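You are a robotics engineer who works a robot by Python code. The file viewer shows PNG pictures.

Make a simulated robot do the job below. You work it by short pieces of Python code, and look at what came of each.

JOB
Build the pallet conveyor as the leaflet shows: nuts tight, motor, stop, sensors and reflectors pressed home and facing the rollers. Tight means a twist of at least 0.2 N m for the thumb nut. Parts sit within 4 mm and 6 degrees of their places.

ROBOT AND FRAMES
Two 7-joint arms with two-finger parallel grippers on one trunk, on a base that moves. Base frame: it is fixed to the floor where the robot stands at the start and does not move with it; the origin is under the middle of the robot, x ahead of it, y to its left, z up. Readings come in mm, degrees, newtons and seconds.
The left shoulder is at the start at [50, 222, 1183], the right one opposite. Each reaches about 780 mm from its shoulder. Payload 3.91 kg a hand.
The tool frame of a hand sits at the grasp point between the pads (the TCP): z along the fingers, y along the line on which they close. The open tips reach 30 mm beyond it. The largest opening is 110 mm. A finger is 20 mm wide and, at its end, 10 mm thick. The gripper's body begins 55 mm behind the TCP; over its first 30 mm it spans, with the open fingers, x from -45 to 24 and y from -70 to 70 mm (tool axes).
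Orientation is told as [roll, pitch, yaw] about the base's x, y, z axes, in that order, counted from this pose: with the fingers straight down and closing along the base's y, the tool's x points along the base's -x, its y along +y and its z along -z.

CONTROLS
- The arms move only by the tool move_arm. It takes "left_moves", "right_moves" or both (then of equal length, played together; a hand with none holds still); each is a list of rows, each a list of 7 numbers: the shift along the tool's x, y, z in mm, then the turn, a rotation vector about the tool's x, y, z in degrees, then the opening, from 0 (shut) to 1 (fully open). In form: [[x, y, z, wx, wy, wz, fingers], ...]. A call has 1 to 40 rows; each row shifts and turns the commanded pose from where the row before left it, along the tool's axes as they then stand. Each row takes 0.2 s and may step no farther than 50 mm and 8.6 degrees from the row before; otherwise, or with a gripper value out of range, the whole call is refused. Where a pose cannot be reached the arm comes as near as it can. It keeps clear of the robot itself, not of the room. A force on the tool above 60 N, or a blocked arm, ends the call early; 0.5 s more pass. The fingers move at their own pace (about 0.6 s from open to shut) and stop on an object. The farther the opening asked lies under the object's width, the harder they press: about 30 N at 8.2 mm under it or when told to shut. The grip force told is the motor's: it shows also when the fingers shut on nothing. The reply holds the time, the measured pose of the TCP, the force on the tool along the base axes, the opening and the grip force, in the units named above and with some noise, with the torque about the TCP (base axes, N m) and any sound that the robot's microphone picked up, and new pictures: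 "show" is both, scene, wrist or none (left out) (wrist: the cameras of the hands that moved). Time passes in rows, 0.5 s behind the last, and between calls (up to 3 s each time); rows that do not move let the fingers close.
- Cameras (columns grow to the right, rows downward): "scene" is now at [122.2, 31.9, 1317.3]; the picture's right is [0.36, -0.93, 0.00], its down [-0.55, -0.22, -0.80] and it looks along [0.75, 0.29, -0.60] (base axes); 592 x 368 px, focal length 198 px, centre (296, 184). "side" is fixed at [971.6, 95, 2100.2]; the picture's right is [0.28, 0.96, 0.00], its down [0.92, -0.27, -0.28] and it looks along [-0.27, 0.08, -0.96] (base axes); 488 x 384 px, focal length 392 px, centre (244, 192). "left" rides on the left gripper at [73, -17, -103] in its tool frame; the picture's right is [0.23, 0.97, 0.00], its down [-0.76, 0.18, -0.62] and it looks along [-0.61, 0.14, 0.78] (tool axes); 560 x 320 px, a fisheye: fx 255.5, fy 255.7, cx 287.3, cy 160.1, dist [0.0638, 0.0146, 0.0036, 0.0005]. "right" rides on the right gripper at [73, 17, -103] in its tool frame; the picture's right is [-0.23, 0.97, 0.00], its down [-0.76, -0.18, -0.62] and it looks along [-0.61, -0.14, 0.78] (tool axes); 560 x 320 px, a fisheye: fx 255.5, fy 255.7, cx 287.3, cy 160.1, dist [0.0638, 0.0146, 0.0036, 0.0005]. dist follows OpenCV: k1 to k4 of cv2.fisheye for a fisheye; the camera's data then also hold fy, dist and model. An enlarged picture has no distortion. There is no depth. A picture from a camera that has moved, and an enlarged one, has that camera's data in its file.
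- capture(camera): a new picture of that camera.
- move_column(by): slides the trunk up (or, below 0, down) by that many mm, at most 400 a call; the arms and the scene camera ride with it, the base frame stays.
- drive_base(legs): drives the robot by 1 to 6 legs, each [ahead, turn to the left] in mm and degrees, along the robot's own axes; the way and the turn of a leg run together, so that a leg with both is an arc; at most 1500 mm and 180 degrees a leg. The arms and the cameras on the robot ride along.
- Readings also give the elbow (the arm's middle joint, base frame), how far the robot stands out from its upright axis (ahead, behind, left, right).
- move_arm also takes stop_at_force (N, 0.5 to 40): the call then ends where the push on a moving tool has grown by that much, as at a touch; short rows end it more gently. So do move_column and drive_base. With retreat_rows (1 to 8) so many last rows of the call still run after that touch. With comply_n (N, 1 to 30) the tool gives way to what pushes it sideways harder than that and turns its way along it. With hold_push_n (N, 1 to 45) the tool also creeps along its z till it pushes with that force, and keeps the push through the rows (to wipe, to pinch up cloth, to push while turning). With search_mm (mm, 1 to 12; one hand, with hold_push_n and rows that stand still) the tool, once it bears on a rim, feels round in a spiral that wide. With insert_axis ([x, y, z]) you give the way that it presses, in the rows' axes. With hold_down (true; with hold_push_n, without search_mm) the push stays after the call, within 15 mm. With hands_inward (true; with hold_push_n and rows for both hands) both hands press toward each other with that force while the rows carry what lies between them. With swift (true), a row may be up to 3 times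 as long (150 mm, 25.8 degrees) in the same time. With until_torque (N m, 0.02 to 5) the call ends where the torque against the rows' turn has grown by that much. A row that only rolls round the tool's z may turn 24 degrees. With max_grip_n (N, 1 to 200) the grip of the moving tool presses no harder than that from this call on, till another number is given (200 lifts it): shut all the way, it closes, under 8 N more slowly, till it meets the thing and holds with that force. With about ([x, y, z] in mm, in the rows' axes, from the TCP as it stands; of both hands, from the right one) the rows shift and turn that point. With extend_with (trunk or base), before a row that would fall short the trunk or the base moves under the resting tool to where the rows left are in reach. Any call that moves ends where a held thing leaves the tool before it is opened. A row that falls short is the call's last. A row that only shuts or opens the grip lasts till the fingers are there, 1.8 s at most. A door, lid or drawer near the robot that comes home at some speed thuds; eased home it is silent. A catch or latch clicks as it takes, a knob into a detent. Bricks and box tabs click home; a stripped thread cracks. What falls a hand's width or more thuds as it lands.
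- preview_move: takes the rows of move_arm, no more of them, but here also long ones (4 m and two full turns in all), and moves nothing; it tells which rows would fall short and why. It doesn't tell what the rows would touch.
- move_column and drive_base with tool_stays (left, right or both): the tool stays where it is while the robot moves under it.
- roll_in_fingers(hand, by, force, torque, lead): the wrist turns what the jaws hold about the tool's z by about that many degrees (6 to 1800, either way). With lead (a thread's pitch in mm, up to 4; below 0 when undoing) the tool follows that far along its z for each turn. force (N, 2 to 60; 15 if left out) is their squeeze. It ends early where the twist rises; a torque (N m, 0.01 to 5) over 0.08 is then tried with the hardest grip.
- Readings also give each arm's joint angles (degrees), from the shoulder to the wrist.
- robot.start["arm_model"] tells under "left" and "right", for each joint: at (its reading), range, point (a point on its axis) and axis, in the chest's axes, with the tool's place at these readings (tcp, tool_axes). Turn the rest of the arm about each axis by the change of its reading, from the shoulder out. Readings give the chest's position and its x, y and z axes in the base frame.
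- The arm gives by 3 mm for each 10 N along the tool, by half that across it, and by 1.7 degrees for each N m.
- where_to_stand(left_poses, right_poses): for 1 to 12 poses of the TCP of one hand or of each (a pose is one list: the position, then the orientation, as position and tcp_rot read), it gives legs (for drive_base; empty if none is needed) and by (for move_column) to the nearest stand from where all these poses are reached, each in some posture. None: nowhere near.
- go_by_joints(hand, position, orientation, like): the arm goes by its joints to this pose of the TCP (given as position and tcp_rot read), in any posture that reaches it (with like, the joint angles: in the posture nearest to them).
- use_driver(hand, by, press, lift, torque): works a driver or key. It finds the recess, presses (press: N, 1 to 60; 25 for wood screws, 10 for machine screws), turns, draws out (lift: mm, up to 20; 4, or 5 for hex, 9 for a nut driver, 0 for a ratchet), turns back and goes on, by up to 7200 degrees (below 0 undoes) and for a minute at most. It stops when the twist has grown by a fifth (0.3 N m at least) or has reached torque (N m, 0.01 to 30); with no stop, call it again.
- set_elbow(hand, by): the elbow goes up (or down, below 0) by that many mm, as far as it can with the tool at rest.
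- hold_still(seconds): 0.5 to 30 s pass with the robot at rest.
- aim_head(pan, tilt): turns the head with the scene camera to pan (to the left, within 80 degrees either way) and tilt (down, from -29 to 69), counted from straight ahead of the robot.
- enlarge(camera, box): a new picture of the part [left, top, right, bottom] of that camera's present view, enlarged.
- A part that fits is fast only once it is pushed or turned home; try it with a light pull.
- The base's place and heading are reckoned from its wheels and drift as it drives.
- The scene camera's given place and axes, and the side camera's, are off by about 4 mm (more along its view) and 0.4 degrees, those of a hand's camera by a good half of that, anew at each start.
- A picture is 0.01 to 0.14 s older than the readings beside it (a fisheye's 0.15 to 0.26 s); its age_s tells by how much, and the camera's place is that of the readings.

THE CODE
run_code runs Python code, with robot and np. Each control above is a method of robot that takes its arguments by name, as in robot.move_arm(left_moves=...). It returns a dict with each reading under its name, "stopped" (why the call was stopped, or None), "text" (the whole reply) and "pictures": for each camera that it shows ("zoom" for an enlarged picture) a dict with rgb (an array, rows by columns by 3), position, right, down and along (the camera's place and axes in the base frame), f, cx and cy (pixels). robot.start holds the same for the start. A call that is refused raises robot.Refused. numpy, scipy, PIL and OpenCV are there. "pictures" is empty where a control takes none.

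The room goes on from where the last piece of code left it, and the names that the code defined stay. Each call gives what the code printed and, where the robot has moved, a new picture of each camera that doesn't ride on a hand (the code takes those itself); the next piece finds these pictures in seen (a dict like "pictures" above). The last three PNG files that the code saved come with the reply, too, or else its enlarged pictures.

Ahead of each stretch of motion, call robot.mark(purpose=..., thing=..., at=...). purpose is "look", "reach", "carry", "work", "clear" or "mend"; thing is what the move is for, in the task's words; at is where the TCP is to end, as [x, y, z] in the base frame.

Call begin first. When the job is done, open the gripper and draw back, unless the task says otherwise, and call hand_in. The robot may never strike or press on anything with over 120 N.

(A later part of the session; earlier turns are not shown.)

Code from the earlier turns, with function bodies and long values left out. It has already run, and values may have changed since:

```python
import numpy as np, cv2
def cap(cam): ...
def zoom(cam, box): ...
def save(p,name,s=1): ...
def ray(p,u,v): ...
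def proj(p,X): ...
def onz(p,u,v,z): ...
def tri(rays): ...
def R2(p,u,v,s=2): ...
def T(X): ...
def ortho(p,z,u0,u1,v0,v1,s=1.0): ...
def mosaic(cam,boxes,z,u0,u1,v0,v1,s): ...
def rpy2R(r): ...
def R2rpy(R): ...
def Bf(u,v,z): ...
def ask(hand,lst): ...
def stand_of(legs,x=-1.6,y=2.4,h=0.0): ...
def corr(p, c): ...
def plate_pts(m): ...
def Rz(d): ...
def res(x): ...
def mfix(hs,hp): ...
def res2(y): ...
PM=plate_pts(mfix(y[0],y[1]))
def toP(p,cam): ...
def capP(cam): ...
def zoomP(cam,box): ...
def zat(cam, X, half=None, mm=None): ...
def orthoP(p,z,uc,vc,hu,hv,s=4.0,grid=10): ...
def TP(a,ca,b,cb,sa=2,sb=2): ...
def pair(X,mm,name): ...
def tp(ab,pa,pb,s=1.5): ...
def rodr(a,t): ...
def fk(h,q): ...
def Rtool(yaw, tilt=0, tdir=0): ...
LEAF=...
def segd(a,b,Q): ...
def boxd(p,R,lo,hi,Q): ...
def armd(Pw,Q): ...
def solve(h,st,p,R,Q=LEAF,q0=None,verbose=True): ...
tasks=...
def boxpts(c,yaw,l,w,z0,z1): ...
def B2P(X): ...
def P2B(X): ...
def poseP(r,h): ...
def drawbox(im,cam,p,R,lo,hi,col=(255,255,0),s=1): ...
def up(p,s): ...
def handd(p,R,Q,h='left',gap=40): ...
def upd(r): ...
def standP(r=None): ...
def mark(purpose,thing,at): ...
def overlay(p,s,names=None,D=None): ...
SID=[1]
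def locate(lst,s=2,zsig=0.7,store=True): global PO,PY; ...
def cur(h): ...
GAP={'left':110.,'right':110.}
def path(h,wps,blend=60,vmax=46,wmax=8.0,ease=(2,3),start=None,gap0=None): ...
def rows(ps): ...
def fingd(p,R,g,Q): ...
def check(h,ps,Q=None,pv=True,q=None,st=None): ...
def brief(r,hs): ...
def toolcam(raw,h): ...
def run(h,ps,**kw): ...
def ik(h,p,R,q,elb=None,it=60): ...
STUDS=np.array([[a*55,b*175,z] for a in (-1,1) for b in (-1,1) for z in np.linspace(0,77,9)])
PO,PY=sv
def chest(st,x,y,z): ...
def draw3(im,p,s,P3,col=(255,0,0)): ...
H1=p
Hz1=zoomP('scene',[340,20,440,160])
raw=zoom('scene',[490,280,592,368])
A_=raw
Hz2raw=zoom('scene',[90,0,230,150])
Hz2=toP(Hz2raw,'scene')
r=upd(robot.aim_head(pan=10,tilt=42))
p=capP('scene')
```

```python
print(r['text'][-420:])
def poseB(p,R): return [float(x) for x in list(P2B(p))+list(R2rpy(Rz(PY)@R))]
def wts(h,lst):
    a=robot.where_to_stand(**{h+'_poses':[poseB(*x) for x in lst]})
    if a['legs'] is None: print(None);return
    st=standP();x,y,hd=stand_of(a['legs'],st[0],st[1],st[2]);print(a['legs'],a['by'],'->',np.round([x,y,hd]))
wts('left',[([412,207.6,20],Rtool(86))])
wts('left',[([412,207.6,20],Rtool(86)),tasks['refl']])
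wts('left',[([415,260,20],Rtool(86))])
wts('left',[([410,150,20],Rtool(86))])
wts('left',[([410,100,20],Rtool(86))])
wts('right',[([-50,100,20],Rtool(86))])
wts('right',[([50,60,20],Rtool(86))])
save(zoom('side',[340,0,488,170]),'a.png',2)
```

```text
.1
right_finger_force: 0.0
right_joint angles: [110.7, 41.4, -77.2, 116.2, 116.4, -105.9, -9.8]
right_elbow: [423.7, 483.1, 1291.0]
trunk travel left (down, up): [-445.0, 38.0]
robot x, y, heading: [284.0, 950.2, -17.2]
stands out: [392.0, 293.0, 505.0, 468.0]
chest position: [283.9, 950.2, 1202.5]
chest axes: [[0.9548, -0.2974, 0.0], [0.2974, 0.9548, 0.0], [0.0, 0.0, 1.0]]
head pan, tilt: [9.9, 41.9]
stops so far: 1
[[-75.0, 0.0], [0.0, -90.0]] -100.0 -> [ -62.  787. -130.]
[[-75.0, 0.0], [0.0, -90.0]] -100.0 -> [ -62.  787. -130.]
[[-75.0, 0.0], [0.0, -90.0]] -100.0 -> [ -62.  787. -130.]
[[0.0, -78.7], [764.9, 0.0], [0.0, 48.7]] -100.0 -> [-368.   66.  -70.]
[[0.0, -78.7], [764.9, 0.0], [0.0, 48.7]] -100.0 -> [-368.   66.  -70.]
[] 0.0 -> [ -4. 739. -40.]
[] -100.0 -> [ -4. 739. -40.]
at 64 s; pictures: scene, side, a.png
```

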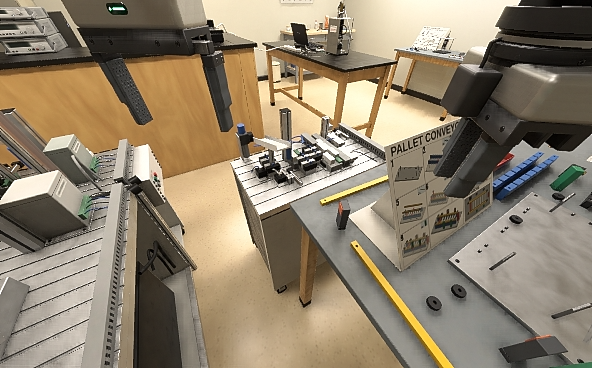

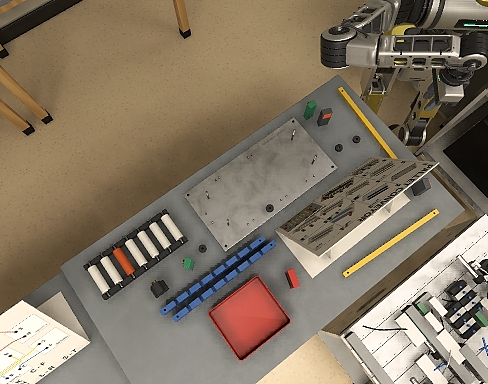

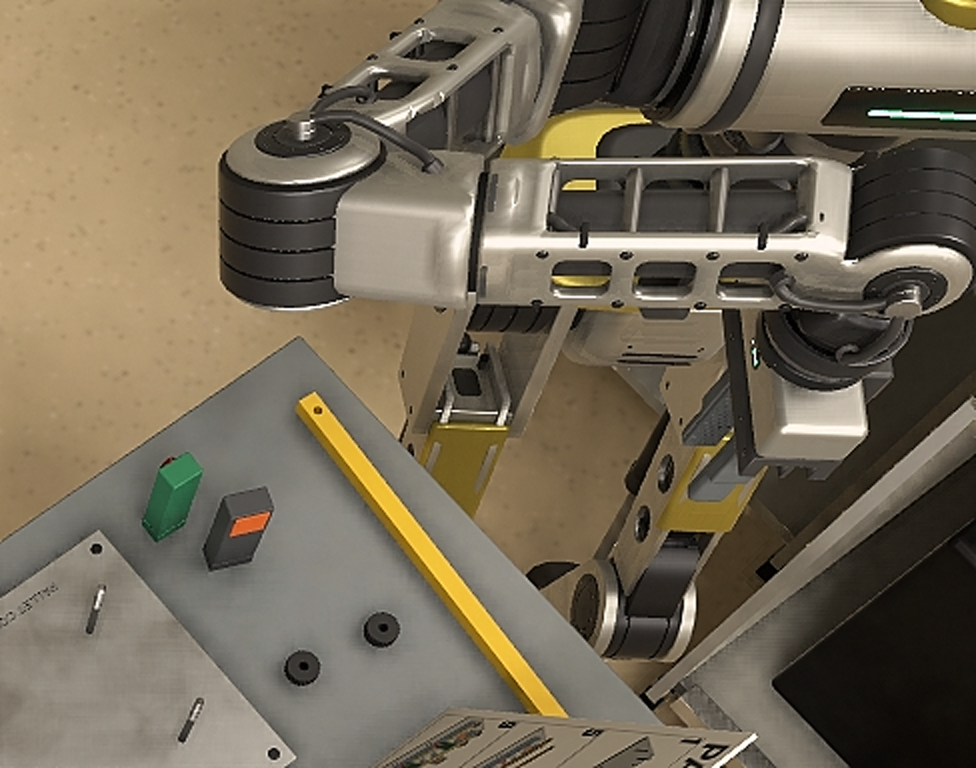

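```python
K1=zoomP('side',[340,0,488,170])
a0=zoom('side',[0,0,300,180]);K0=toP(a0,'side')  # same camera data as the first look
def toRobot(rayP,st):
    R=Rz(st[2]).T;return R@(rayP[0]-np.r_[st[:2],0]),R@rayP[1]
s0=np.array([-652.15,-29.09,-20.9]);s1=standP()
print('left knee',tri([toRobot(ray(K0,645/2,392/2),s0),toRobot(ray(K1,648/2,610/2),s1)]))
print('left yellow low outer',tri([toRobot(ray(K0,650/2,318/2),s0),toRobot(ray(K1,735/2,532/2),s1)]))
print('battery low front',tri([toRobot(ray(K0,495/2,218/2),s0),toRobot(ray(K1,660/2,357/2),s1)]))
print('cart foot',onz(K1,655/2,705/2,-800),'cart top',onz(K1,975/2,400/2,-115))
for z in (-300,-400,-500,-600): print(z,onz(K1,690/2,650/2,z))
```

```text
left knee (array([ 121.76,  118.62, -362.28]), [13.201621307990894, 13.201621307991063])
left yellow low outer (array([  93.76,  148.48, -235.39]), [6.854736932700597, 6.854736932700465])
battery low front (array([ 40.94,   0.4 , -35.56]), [3.146259081619607, 3.1462590816196028])
cart foot [ 217.73  970.18 -800.  ] cart top [ 203.47  967.63 -115.  ]
-300 [ 215.4   727.19 -300.  ]
-400 [ 210.44  793.05 -400.  ]
-500 [ 205.47  858.92 -500.  ]
-600 [ 200.51  924.78 -600.  ]
at 64 s; pictures: 163_zoom.png, 164_zoom.png
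```

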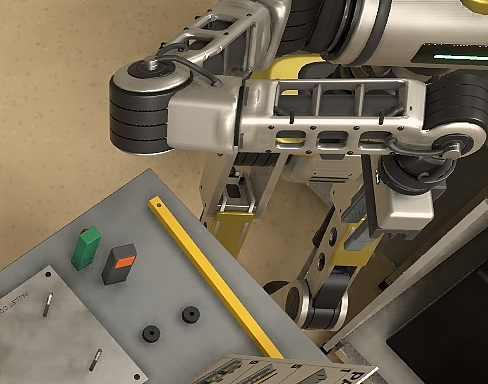

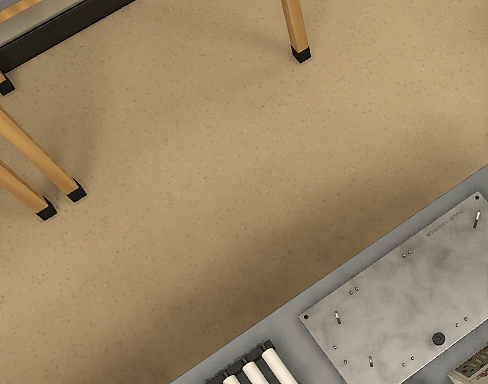

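```python
for X in ([412,330,20],[412,300,20],[380,330,20],[300,300,100],[100,250,100],[0,250,100],[-100,300,100],[250,200,100]):
    print(X,end=' ');wts('left',[(X,Rtool(86))])
p=capP('scene');print('far leg',onz(p,610/2,612/2,-863), onz(p,598/2,600/2,-863),onz(p,622/2,600/2,-863))
print('near leg from S',onz(H1,650/2,695/2,-863),onz(H1,637/2,688/2,-863),onz(H1,660/2,690/2,-863))
for stt in ([-4,739,-80,300],[-4,739,-85,300],[-4,739,-90,300]):
    print(stt);solve('left',stt,[412,207.6,20],Rtool(86));solve('left',stt,[414.5,240,20],Rtool(86));solve('left',stt,*tasks['refl'])
```

```text
[412, 330, 20] [[-75.0, 0.0], [0.0, -60.0]] 0.0 -> [ -62.  787. -100.]
[412, 300, 20] [[-75.0, 0.0], [0.0, -60.0]] -100.0 -> [ -62.  787. -100.]
[380, 330, 20] [[-75.0, 0.0], [0.0, -60.0]] 0.0 -> [ -62.  787. -100.]
[300, 300, 100] [[-75.0, 0.0], [0.0, -60.0]] 0.0 -> [ -62.  787. -100.]
[100, 250, 100] [[-75.0, 0.0], [0.0, -60.0]] 0.0 -> [ -62.  787. -100.]
[0, 250, 100] [[0.0, 74.1], [-546.0, 0.0], [0.0, -74.1]] 0.0 -> [-454.  431.  -40.]
[-100, 300, 100] [[0.0, 59.0], [-437.3, 0.0], [0.0, -59.0]] 0.0 -> [-417.  595.  -40.]
[250, 200, 100] [[0.0, -83.7], [679.2, 0.0], [0.0, 83.7]] 0.0 -> [-378.  172.  -40.]
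far leg [ 406.2   434.06 -863.  ] [ 451.54  448.34 -863.  ] [ 415.24  385.77 -863.  ]
near leg from S [ -97.48  400.12 -863.  ] [-128.96  422.74 -863.  ] [ -65.9   407.02 -863.  ]
[-4, 739, -80, 300]
  hand clr 54 dist 561
    q [ 84.  30. -99.  42. -85.  78.  -2.] elbow [400. 490. 268.] clr 53
    q [  98.   22. -147.   42.  -40.   64.  -10.] elbow [371. 470. 323.] clr 38
    q [  69.   27.  -54.   42. -121.   92.   -6.] elbow [387. 495. 212.] clr 55
  hand clr 45 dist 532
    q [  85.   39. -101.   58.  -86.   76.    4.] elbow [436. 520. 276.] clr 69
    q [ 104.   29. -147.   58.  -47.   59.   -4.] elbow [400. 493. 348.] clr 56
    q [  62.   34.  -51.   58. -121.   96.   -0.] elbow [417. 528. 193.] clr 70
  hand clr 53 dist 315
    q [ 112.   73. -127.  123.  -99.   54. -164.] elbow [517. 679. 326.] clr 63
    q [ 128.   67. -147.  123.  -96.   45. -163.] elbow [508. 667. 364.] clr 63
    q [  28.   66.  -31.  123. -111.   81. -172.] elbow [501. 700. 194.] clr 63
[-4, 739, -85, 300]
  hand clr 54 dist 543
    q [  85.   41. -102.   52.  -84.   76.    2.] elbow [422. 488. 276.] clr 64
    q [ 102.   31. -147.   52.  -46.   61.   -6.] elbow [389. 465. 339.] clr 50
    q [  62.   36.  -47.   52. -124.   95.   -3.] elbow [402. 496. 195.] clr 66
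  hand clr 45 dist 515
    q [  87.   48. -105.   65.  -85.   74.    7.] elbow [449. 516. 286.] clr 70
    q [ 107.   38. -147.   65.  -53.   57.    0.] elbow [416. 489. 355.] clr 62
    q [  55.   41.  -41.   65. -123.   98.    1.] elbow [425. 527. 178.] clr 70
  hand clr 53 dist 299
    q [ 131.   81. -147.  127. -101.   54. -164.] elbow [517. 679. 326.] clr 63
    q [ 131.   81. -147.  127. -101.   54. -164.] elbow [517. 679. 326.] clr 63
    q [   7.   69.  -10.  127. -111.   80. -172.] elbow [501. 700. 195.] clr 63
[-4, 739, -90, 300]
  hand clr 54 dist 527
    q [  88.   50. -106.   60.  -82.   74.    5.] elbow [435. 485. 287.] clr 67
    q [ 106.   41. -147.   60.  -52.   59.   -2.] elbow [405. 462. 347.] clr 57
    q [  54.   42.  -36.   60. -127.   99.   -1.] elbow [409. 494. 178.] clr 67
  hand clr 45 dist 498
    q [  92.   57. -111.   72.  -83.   72.    9.] elbow [458. 511. 298.] clr 70
    q [ 110.   48. -147.   72.  -60.   57.    4.] elbow [431. 488. 357.] clr 66
    q [  45.   46.  -29.   72. -127.  102.    1.] elbow [425. 524. 162.] clr 70
  hand clr 53 dist 284
    q [  -7.  107.  -17.  130.  -98.   42. -162.] elbow [505. 661. 379.] clr 63
    q [ -27.  145.  -20.  130.  -70.    2. -172.] elbow [396. 564. 504.] clr 63
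    q [ -20.   71.   16.  130. -110.   78. -172.] elbow [501. 702. 206.] clr 63
at 64 s; pictures: scene, side
```

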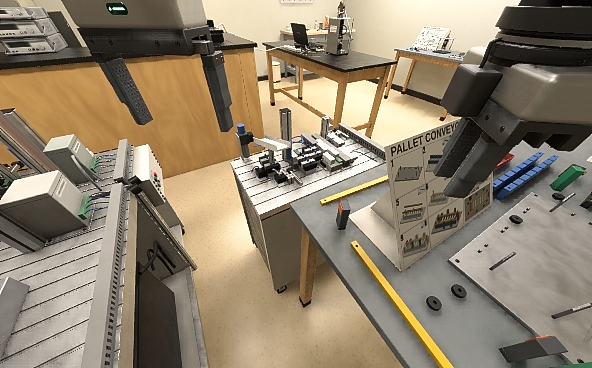

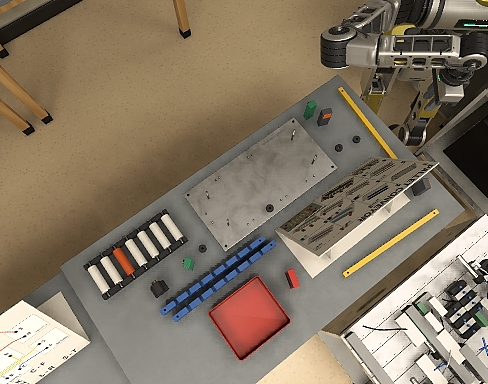

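```python
mark('reach','reflector',[334,392,62])
r=upd(robot.drive_base(legs=[[0,-43]]));brief(r,[])
p=capP('scene');save(overlay(p,2),'a.png')
```

```text
t 66.2 stand [ -5.6 742.2 -83.4 338.4] stopped None stops so far: 1
at 66 s; pictures: scene, side, a.png
```

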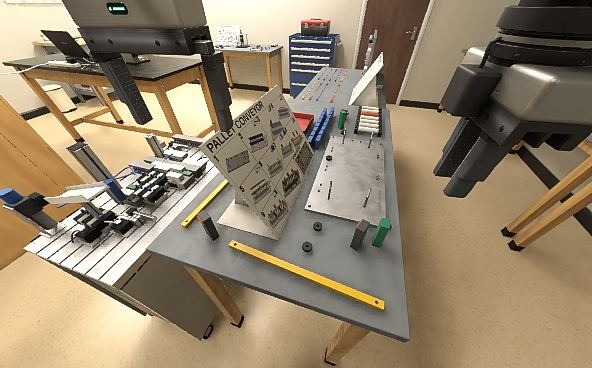

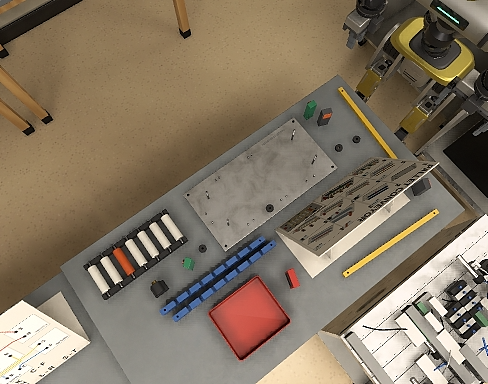

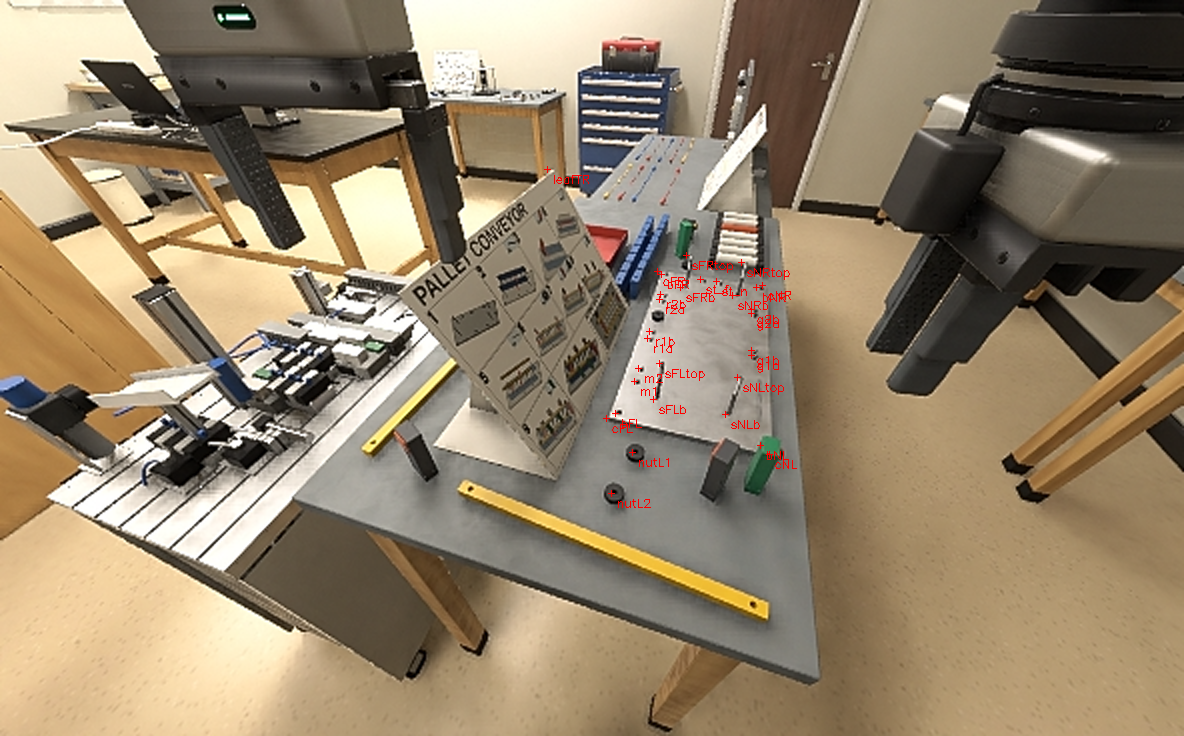

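```python
A_=zoom('scene',[295,120,400,260]);save(A_,'a.png',2)
B_=zoom('scene',[170,195,260,260]);save(B_,'b.png',2)
```

```text
at 66 s; pictures: a.png, b.png
```

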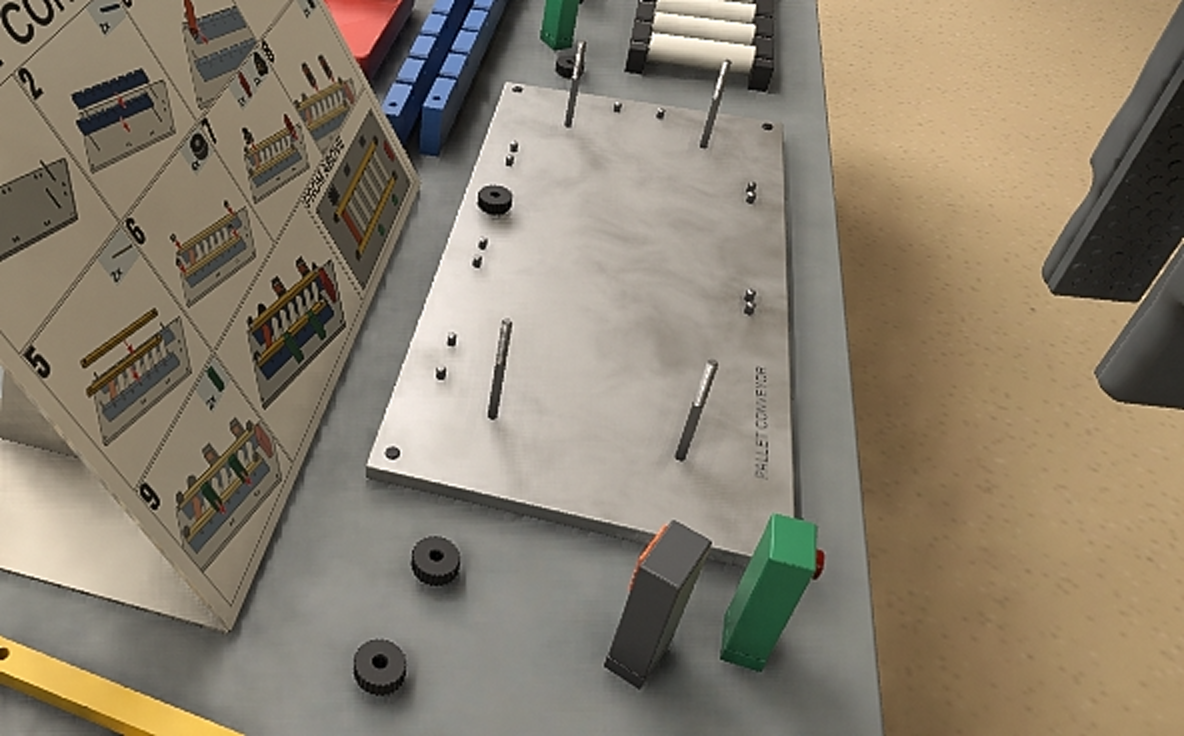

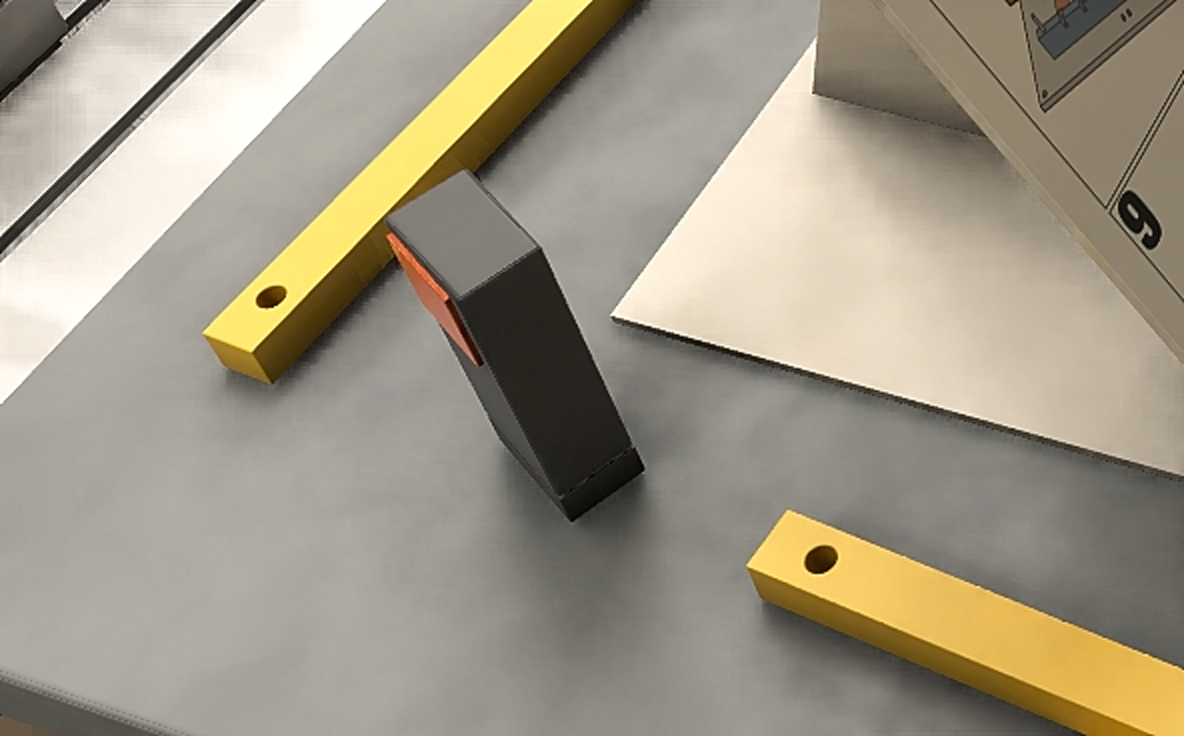

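```python
locate([(k,'scene',A_,u,v) for k,u,v in [('cFL',366,467),('bFL',392,452),('bFR',517,89),('bNR',767,126),('cFR',506,82),('cNR',783,122),('sFLtop',507,322),('sFLb',492,415),('sNLtop',712,364),('sNLb',681,456),('sFRtop',583,44),('sNRtop',728,64),('sNRb',704,144),('sFRb',568,123),('m1',440,368),('m2',451,335),('nutL1',436,555),('nutL2',380,661)]])
print(standP())
Bp=toP(B_,'scene')
cs=np.array([onz(Bp,u/2,v/2,73.8) for u,v in [(386,220),(467,168),(542,248),(461,299)]]);print(cs,cs.mean(0));refl2=cs.mean(0)
hL=onz(Bp,271/2,296/2,2);print('strip2 hole',hL,'strip1 far hole',onz(Bp,821/2,559/2,2))
for yw,t in ((-115,20),(65,28),(65,35)):
    R_=Rtool(yw,t,65);p_=np.array([refl2[0],refl2[1],52])-14*R_[:,2]
    print(yw,t);solve('left',standP(),p_,R_)
print(cur('left')[0])
```

```text
plate [564.53 263.18 863.75  21.58] change [-5.89 -5.35 -0.38 -0.9 ] rms px 0.62 max 1.5
[ -9.84 744.86 -82.48 338.75]
[[351.46 393.91  73.8 ]
 [343.79 376.08  73.8 ]
 [314.3  390.4   73.8 ]
 [322.51 407.13  73.8 ]] [333.02 391.88  73.8 ]
strip2 hole [424.17 381.19   2.  ] strip1 far hole [254.54 405.36   2.  ]
-115 20
  hand clr 56 dist 320
    q [ 122.   72. -147.  122. -103.   43. -162.] elbow [507. 666. 378.] clr 66
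    q [ 122.   72. -147.  122. -103.   43. -162.] elbow [507. 666. 378.] clr 66
    q [  22.   72.  -33.  122. -112.   70. -172.] elbow [501. 708. 251.] clr 66
65 28
  hand clr 34 dist 310
    q [ 121.   79. -147.  124. -110.   38.   18.] elbow [513. 697. 358.] clr 93
    q [ 121.   79. -147.  124. -110.   38.   18.] elbow [513. 697. 358.] clr 93
    q [  -2.   63.   -6.  124. -118.   70.    1.] elbow [481. 745. 201.] clr 93
65 35
  hand clr 46 dist 305
    q [ 119.   85. -147.  125. -116.   32.   17.] elbow [515. 723. 342.] clr 116
    q [ 119.   85. -147.  125. -116.   32.   17.] elbow [515. 723. 342.] clr 116
    q [ -13.   67.   -1.  125. -117.   57.   -0.] elbow [487. 767. 219.] clr 116
[242.04 425.2  366.55]
at 66 s; pictures: none, as the robot has not moved
```

```python
Rr=Rtool(65,30,65);pr_=np.array([333.6,392.1,52])-14*Rr[:,2]
ps=path('left',[([335,490,270],Rtool(10,15,65),80),(pr_-65*Rr[:,2]+[5,10,0],Rr,54)],blend=80)
check('left',ps,LEAF,pv=False)
pv=robot.preview_move(left_moves=rows(ps))['text'];print(pv)
if 'every row' in pv:
    mark('reach','reflector',pr_)
    r=run('left',ps)
    z=zat('left',[333,392,50],mm=70);im=up(z,1.4)
    drawbox(im,z,np.array([333.6,392.1,0]),Rz(65),(-10,-17,-12),(10,17,74),s=1.4);save(im,'a.png')
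```

```text
left 22 rows; ik err 0.0; clr arm 145@21 hand 55@20 fing 56@9 q end [  90.   98. -103.  132. -100.   51.    3.] elbow [509. 785. 334.] q7 rng -110.0 3.0
every row is in reach
left at [353.5 438.7 119.5]  err [-1.8  0.8 -1. ] [-0.14  0.16 -0.23] F [ 0.7 -0.1  0.5] T [ 0.    0.   -0.02] gap 54.1 grip 0.1 q [  94.   98. -106.  133. -100.   52.    4.] elb [510. 786. 326.]
t 71.2 stand [ -9.9 744.8 -82.5 333. ] stopped None left joints allow a turn about the tool's z of: [170.0, -170.0] stops so far: 1
at 71 s; pictures: scene, side, a.png
```

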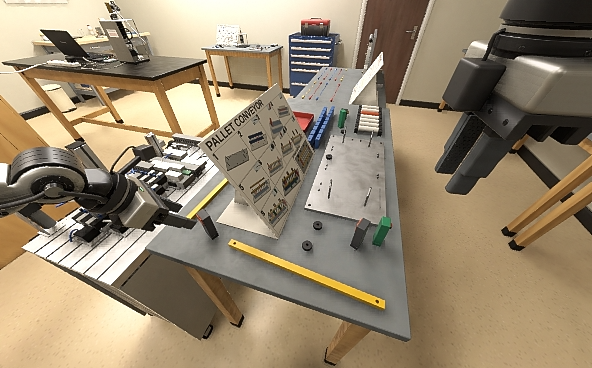

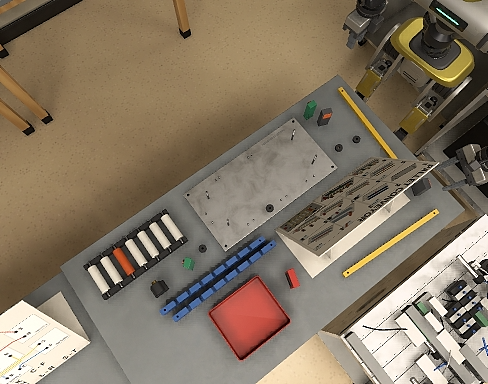

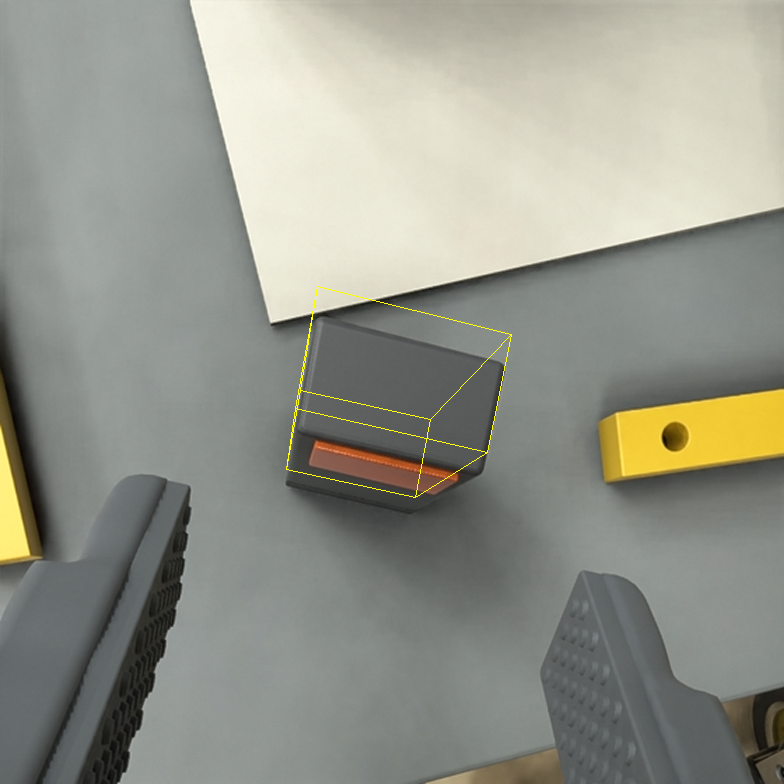

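```python
cs=np.array([onz(z,u/1.4,v/1.4,73.8) for u,v in [(313,314),(506,363),(485,477),(294,434)]]);print(cs.mean(0),onz(z,676/1.4,436/1.4,2))
OFFB=np.r_[cs.mean(0)[:2]-[333.6,392.1],0];print(OFFB)
pr_=np.array([333.6,392.1,52])+OFFB-14*Rr[:,2]
ps=path('left',[(pr_-35*Rr[:,2],Rr,52),(pr_,Rr,52)],blend=15,vmax=28,ease=(1,2))
check('left',ps,LEAF+OFFB,pv=False)
r=run('left',ps+[(pr_,Rr,0)])
pg,Rg=cur('left')
Rd=Rz(25)@Rg; ctr=pg+14*Rg[:,2]; pd=np.array([0,366,ctr[2]])+OFFB-14*Rd[:,2]
REFL1=boxpts((-43.8,304.4),67.5,34,20,-12,74);SENS1=boxpts((-94.2,281.6),88,28,20,-12,74)
Q4=np.vstack([LEAF,REFL1,SENS1,STUDS])+OFFB
ps=path('left',[(pg+[0,25,50],Rg,0),([220,470,120],Rz(15)@Rg,0),(pd+[25,35,55],Rd,0),(pd+[0,0,6],Rd,0)],blend=[25,80,30],vmax=40,ease=(2,3))
check('left',ps,Q4)
save(cap('left'),'a.png',1.5)
```

```text
[335.1  396.22  73.8 ] [256.15 409.81   2.  ]
[1.5  4.12 0.  ]
left 4 rows; ik err 0.0; clr arm 100@3 hand 38@2 fing 97@2 q end [  89.   86. -112.  125. -111.   42.   13.] elbow [515. 724. 325.] q7 rng 5.0 13.0
left at [340.3 401.8  62.9]  err [ 2.3 -0.7 -1.3] [0.07 0.16 0.12] F [ 0.1 -0.4  0.7] T [ 0.01  0.01 -0.05] gap 33.7 grip 30.1 q [  88.   86. -111.  126. -111.   42.   13.] elb [517. 724. 326.]
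t 73.1 stand [ -9.9 744.8 -82.5 333. ] stopped None left joints allow a turn about the tool's z of: [180.0, -150.0] stops so far: 1
left 14 rows; ik err 32.3; clr arm 104@0 hand 35@2 fing 37@13 q end [ 123.  -15. -135.  116. -114.   45.  134.] elbow [157. 470. 477.] q7 rng 10.0 138.0
left hand would fall short: row 4, 5, 6, 7, 8, 9, 10, 11 (row 4: joint 4 at its end (1 is at the shoulder); short by 11.0 mm and 1.0 degrees; another posture of the arm reaches the last pose; with extend_with the robot looks for a place from which the rows are in reach)
at 73 s; pictures: scene, side, a.png
```

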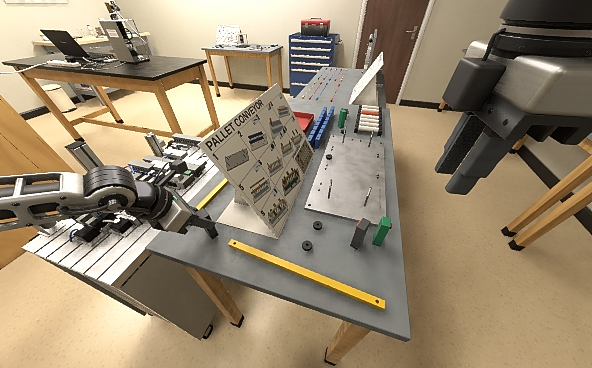

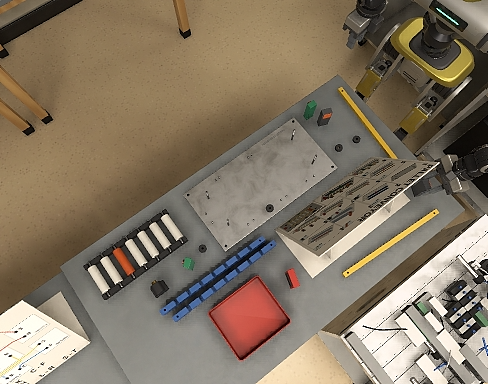

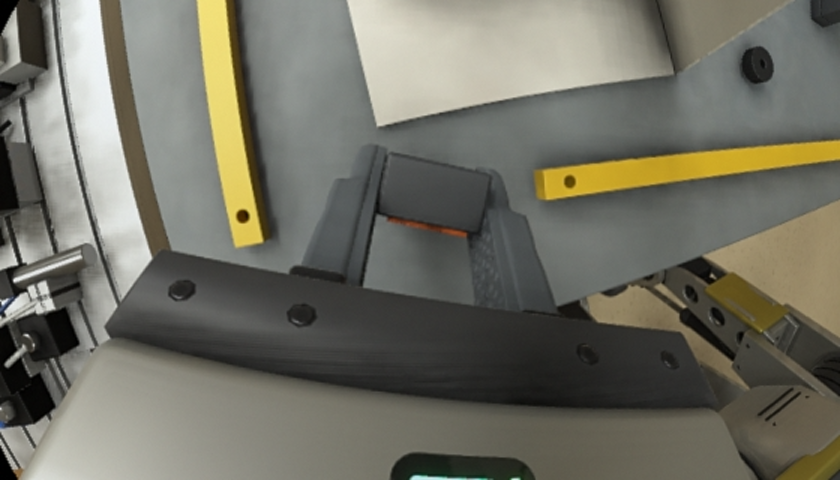

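```python
ps=path('left',[(pg+[-10,22,32],Rg,0),([170,428,96],Rz(10)@Rg,0),(pd+[35,30,32],Rz(22)@Rg,0),(pd+[0,0,6],Rd,0)],blend=[20,80,25],vmax=38,ease=(2,3))
check('left',ps,Q4)
print(np.array([x[0] for x in ps]).round(0).T)
```

```text
left 13 rows; ik err 0.0; clr arm 24@12 hand 16@3 fing 37@12 q end [  78.   10. -101.  116. -135.   90.  102.] elbow [286. 441. 270.] q7 rng 13.0 102.0
every row is in reach
[[340. 337. 327. 293. 256. 220. 184. 148. 112.  76.  41.  20.   8.   2.]
 [402. 408. 421. 425. 426. 426. 425. 423. 419. 413. 405. 393. 382. 377.]
 [ 63.  72.  90.  95.  95.  96.  96.  96.  95.  95.  92.  82.  73.  69.]]
at 73 s; pictures: scene, side
```

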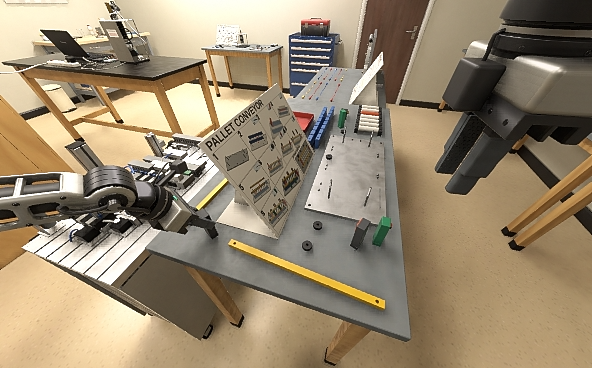

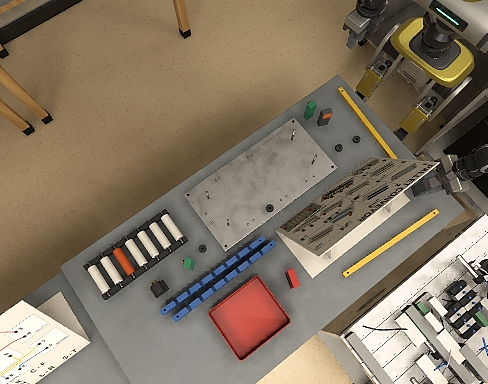

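```python
def swivel(h,p,R,Q,q):
    st=standP();Rb=Rz(st[2]);o=np.array([st[0],st[1],st[3]]);out=[]
    t,_,P=ik(h,Rb.T@(p-o),Rb.T@R,q)
    for dz in (-120,-60,0,60,120):
        qq,err,PP=ik(h,Rb.T@(p-o),Rb.T@R,t,P[3]+[0,0,dz]);Pw=PP@Rb.T+o;out.append((Pw[3].round(0).tolist(),round(armd(Pw,Q)),round(err)))
    print(out)
Rd=Rz(50)@Rg; pd=np.array([-6,372,ctr[2]])+OFFB-14*Rd[:,2]
ps=path('left',[(pg+[-4,34,28],Rg,0),([190,438,90],Rz(5)@Rg,0),(pd+[40,32,27],Rz(42)@Rg,0),(pd+[0,0,6],Rd,0)],blend=[20,80,22],vmax=38,ease=(2,3))
q=check('left',ps,Q4);swivel('left',ps[-1][0],Rd,Q4,q)
```

```text
left 14 rows; ik err 4.9; clr arm 33@10 hand 24@3 fing 40@13 q end [  82.   -0. -103.  107. -126.   98.  127.] elbow [234. 430. 287.] q7 rng 12.0 127.0
left hand would fall short: row 5, 6, 7, 8, 9 (row 5: joint 4 at its end (1 is at the shoulder); short by 7.0 mm and 0.0 degrees; another posture of the arm reaches the last pose; with extend_with the robot looks for a place from which the rows are in reach)
[([237.0, 465.0, 186.0], 48, 0), ([240.0, 444.0, 232.0], 36, 0), ([234.0, 430.0, 287.0], 46, 0), ([217.0, 426.0, 341.0], 81, 0), ([196.0, 431.0, 385.0], 126, 0)]
at 73 s; pictures: scene, side
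```

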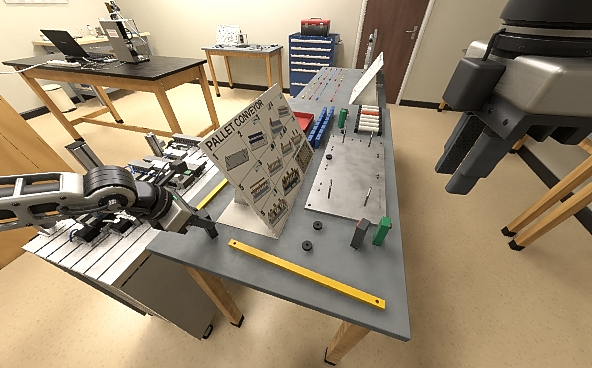

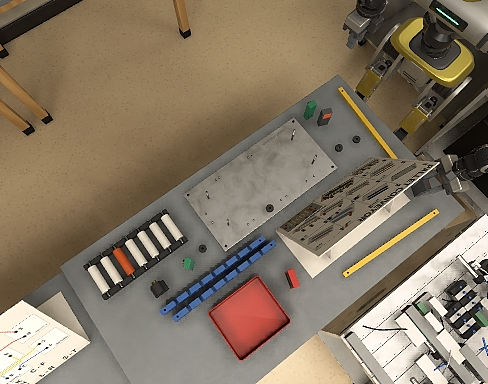

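```python
ps=path('left',[(pg+[-4,34,27],Rg,0),([255,434,89],Rg,0),([150,418,88],Rz(12)@Rg,0),(pd+[40,22,24],Rz(42)@Rg,0),(pd+[0,0,6],Rd,0)],blend=[20,40,50,22],vmax=38,ease=(2,3))
q=check('left',ps,Q4,pv=False)
pv=robot.preview_move(left_moves=rows(ps))['text'];print(pv)
if 'every row' in pv:
    mark('carry','reflector',pd)
    r=run('left',ps)
    p0,Rc=cur('left')
    r=run('left',path('left',[(p0+[0,0,-12],Rc,0)],vmax=3,ease=(0,0)),stop_at_force=2.5)
    save(cap('left'),'a.png',1.5)
```

```text
left 14 rows; ik err 0.0; clr arm 25@10 hand 20@3 fing 38@5 q end [  74.    1.  -97.  107. -132.  105.  122.] elbow [239. 439. 249.] q7 rng 12.0 122.0
every row is in reach
left at [ -9.4 382.8  69.5]  err [-1.9  0.3  0.6] [ 0.13 -0.04  0.05] F [ 0.7 -0.5 -0.5] T [-0.01  0.    0.04] gap 33.7 grip 30.7 q [  79.   -1. -101.  106. -128.  101.  126.] elb [235. 430. 275.]
t 76.3 stand [ -9.8 744.9 -82.5 333.4] stopped None left joints allow a turn about the tool's z of: [310.0, -60.0] stops so far: 1
left at [ -8.3 382.   65.5]  err [ 1.1 -0.9  8. ] [-0.04  0.08 -0.15] F [-0.6  0.4  0.7] T [ 0.04 -0.01 -0.01] gap 33.7 grip 29.5 q [  79.   -1. -102.  106. -128.  100.  126.] elb [233. 429. 270.]
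t 77.4 stand [ -9.8 744.9 -82.5 333.4] stopped stopped in row 3 (left hand): the force on the tool changed by as much as was asked; the commanded pose now lies on the row's line, as far along as the tool got left joints allow a turn about the tool's z of: [310.0, -60.0] stops so far: 1 stopped in row 3 (left hand): the force on the tool changed by as much as was asked; the commanded pose now lies on the row's line, as far along as the tool got
at 77 s; pictures: scene, side, a.png
```

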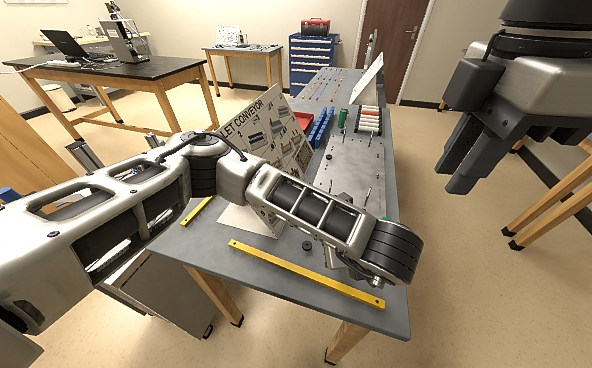

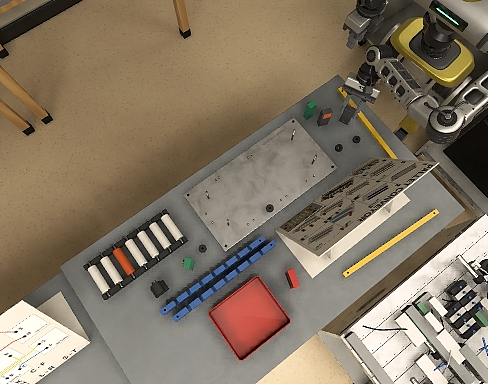

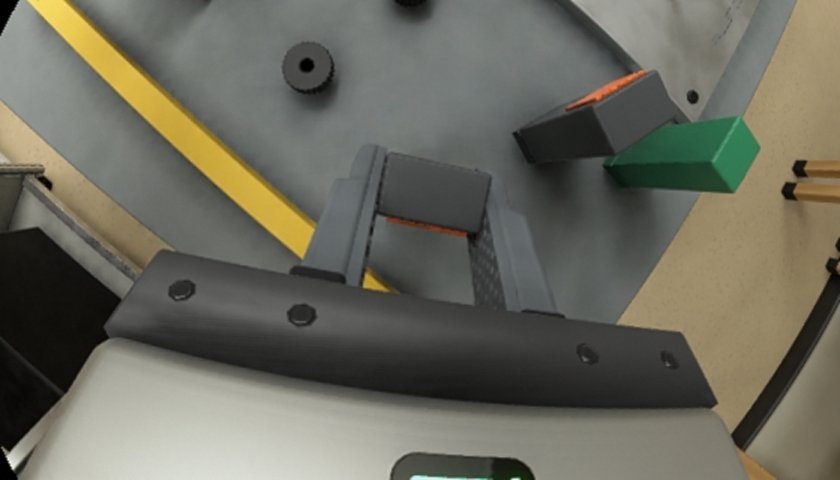

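```python
p0,Rc=cur('left')
ps=path('left',[(p0+[0,0,-2],Rc,0)],vmax=1,ease=(0,0));ps+=[ps[-1]]*2
r=run('left',ps)
```

```text
left at [ -8.3 382.1  65.4]  err [0.  0.1 1.9] [-0.11 -0.24  0.1 ] F [0.3 0.5 5.3] T [ 0.01 -0.07 -0.02] gap 33.7 grip 29.9 q [  79.   -1. -102.  106. -128.  100.  126.] elb [234. 432. 271.]
t 78.2 stand [ -9.9 744.8 -82.5 333.5] stopped None left joints allow a turn about the tool's z of: [310.0, -60.0] stops so far: 1
at 78 s; pictures: scene, side
```

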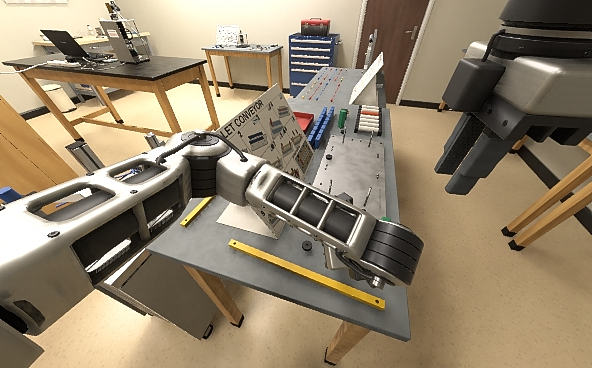

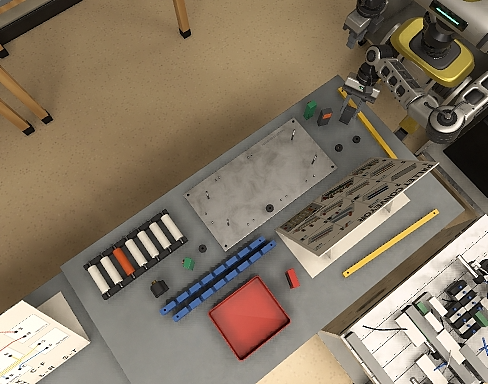

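```python
p0,Rc=cur('left');p0=p0+[0,0,-1.7]
REFL2=boxpts((-6,372),115,20,34,-12,74)+OFFB
Q4=np.vstack([LEAF,REFL1,SENS1,STUDS])+OFFB
Rs=Rtool(86);sc=np.array([412.05,207.6,0])+OFFB
ps=[(p0,Rc,0),(p0,Rc,52)]+path('left',[(p0-45*Rc[:,2]+[0,25,0],Rc,52),([120,480,100],Rtool(95,10,95),44),([400,500,95],Rs,36),([420,380,85],Rs,36),(sc+[0,0,70],Rs,36)],blend=[20,60,70,60],start=(p0,Rc),gap0=52)[1:]
q=check('left',ps,Q4);swivel('left',ps[-1][0],Rs,Q4,q)
print(min(fingd(p,R,g,REFL2) for p,R,g in ps[3:]))
```

```text
left 20 rows; ik err 0.0; clr arm 30@3 hand 39@9 fing 21@0 q end [ 83.  36. -93.  46. -90.  81.  -1.] elbow [408. 497. 303.] q7 rng -1.0 131.0
every row is in reach
[([373.0, 495.0, 223.0], 38, 0), ([395.0, 500.0, 250.0], 49, 0), ([408.0, 497.0, 303.0], 59, 0), ([395.0, 485.0, 350.0], 58, 0), ([377.0, 475.0, 372.0], 56, 0)]
7.878485582664982
at 78 s; pictures: scene, side
```

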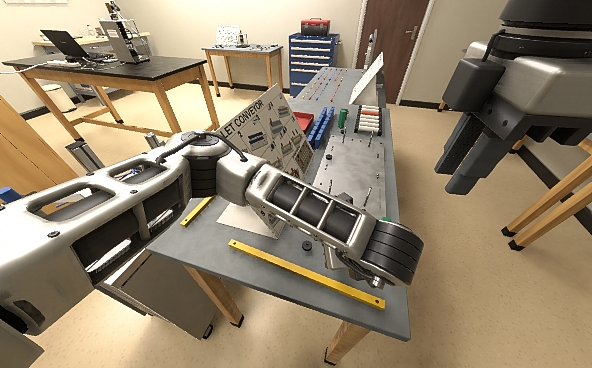

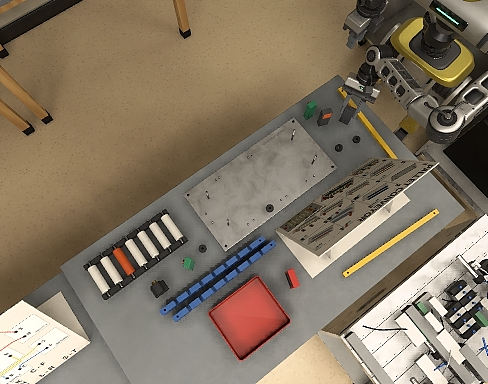

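```python
ps=[(p0,Rc,0),(p0,Rc,54)]+path('left',[(p0-45*Rc[:,2]+Rz(115)@[25,0,0],Rc,54),([120,480,100],Rtool(95,10,95),44),([400,500,95],Rs,36),([420,380,85],Rs,36),(sc+[0,0,70],Rs,36)],blend=[14,60,70,60],start=(p0,Rc),gap0=54)[1:]
print(min(fingd(p,R,g,REFL2) for p,R,g in ps[2:]))
mark('reach','strip',sc+[0,0,21])
r=run('left',ps)
p=capP('left');im=up(p,2)
drawbox(im,p,sc,Rz(86),(-190,-8,-12),(190,8,2),s=2)
for X in ([399.8,32.9,2],): cv2.drawMarker(im,tuple((proj(p,np.array(X)+OFFB)*2).astype(int)),(255,0,0),cv2.MARKER_CROSS,9,1)
save(im,'a.png')
```

```text
9.084859378437283
left at [201.2 485.3  98.1]  err [-212.4  273.6   28.1] [-6.81 -0.21  6.43] F [ 0.2 -0.3  0.2] T [ 0.01 -0.03 -0.01] gap 41.7 grip 0.0 q [  93.   55. -108.  144. -108.   79.   85.] elb [474. 567. 344.]
t 81.6 stand [ -9.9 744.8 -82.5 338.8] stopped None left hand out of reach, approached as far as the arm can: row 9 (row 9: joint 4 at its end (1 is at the shoulder); short by 12.0 mm and 0.0 degrees) left joints allow a turn about the tool's z of: [260.0, -90.0] stops so far: 1
at 82 s; pictures: scene, side, a.png
```

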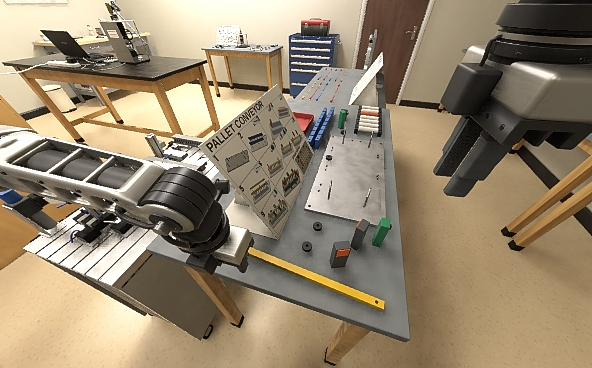

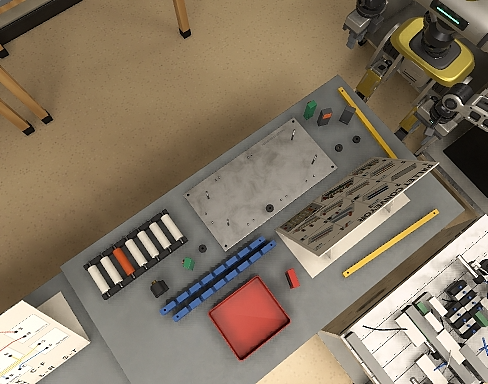

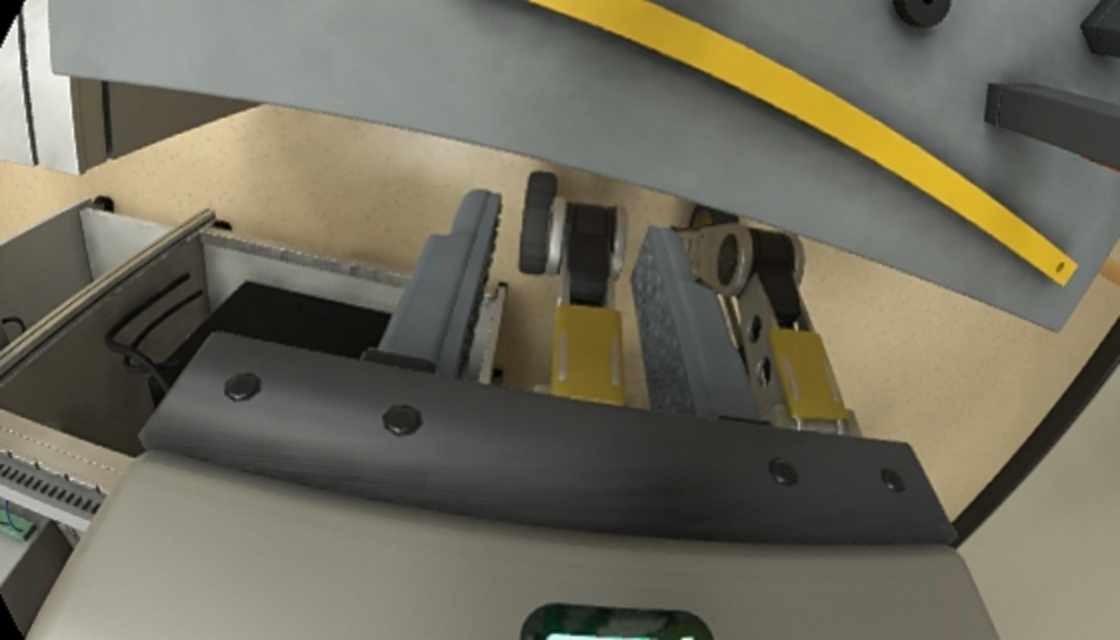

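```python
def go(h,ps,Q=None,**kw):
    if Q is not None: check(h,ps,Q,pv=False)
    pv=robot.preview_move(**{h+'_moves':rows(ps)})['text']
    if 'every row' not in pv: print('NOT RUN:',pv);raise SystemExit
    return run(h,ps,**kw)
GAP['left']=42
ps=path('left',[([270,487,88],Rs,38),([405,485,88],Rs,36),([420,380,82],Rs,36),(sc+[0,0,70],Rs,36)],blend=[30,60,60],ease=(1,3))
check('left',ps,Q4)
```

```text
left 13 rows; ik err 0.0; clr arm 59@12 hand 28@2 fing 62@9 q end [  88.   35. -106.   46.  -79.   76.   -2.] elbow [405. 493. 324.] q7 rng -2.0 76.0
every row is in reach
at 82 s; pictures: scene, side
```

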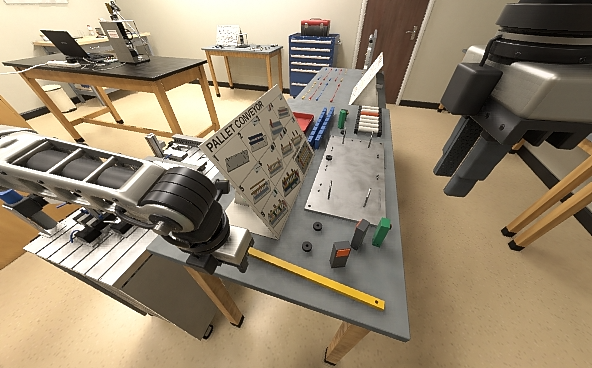

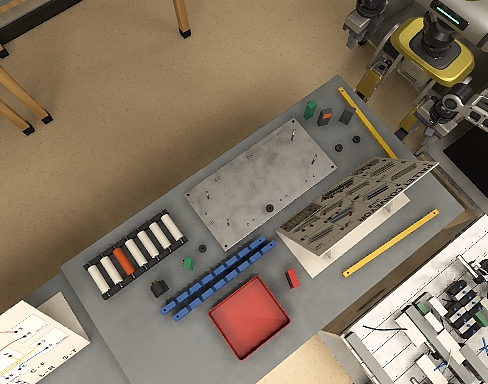

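```python
mark('reach','strip',sc+[0,0,21])
r=run('left',ps)
p=capP('left');im=up(p,2)
drawbox(im,p,sc,Rz(86),(-190,-8,-12),(190,8,2),s=2)
save(im,'a.png');LP=p
```

```text
left at [410.5 210.6  69.4]  err [-3.  -1.1 -0.6] [-0.01 -0.1   0.22] F [0.7 0.6 0.3] T [-0.   -0.01  0.01] gap 37.0 grip 0.0 q [  88.   36. -105.   48.  -81.   77.   -0.] elb [407. 495. 320.]
t 84.7 stand [ -9.8 744.9 -82.5 335.7] stopped None left joints allow a turn about the tool's z of: [170.0, -170.0] stops so far: 1
at 85 s; pictures: scene, side, a.png
```

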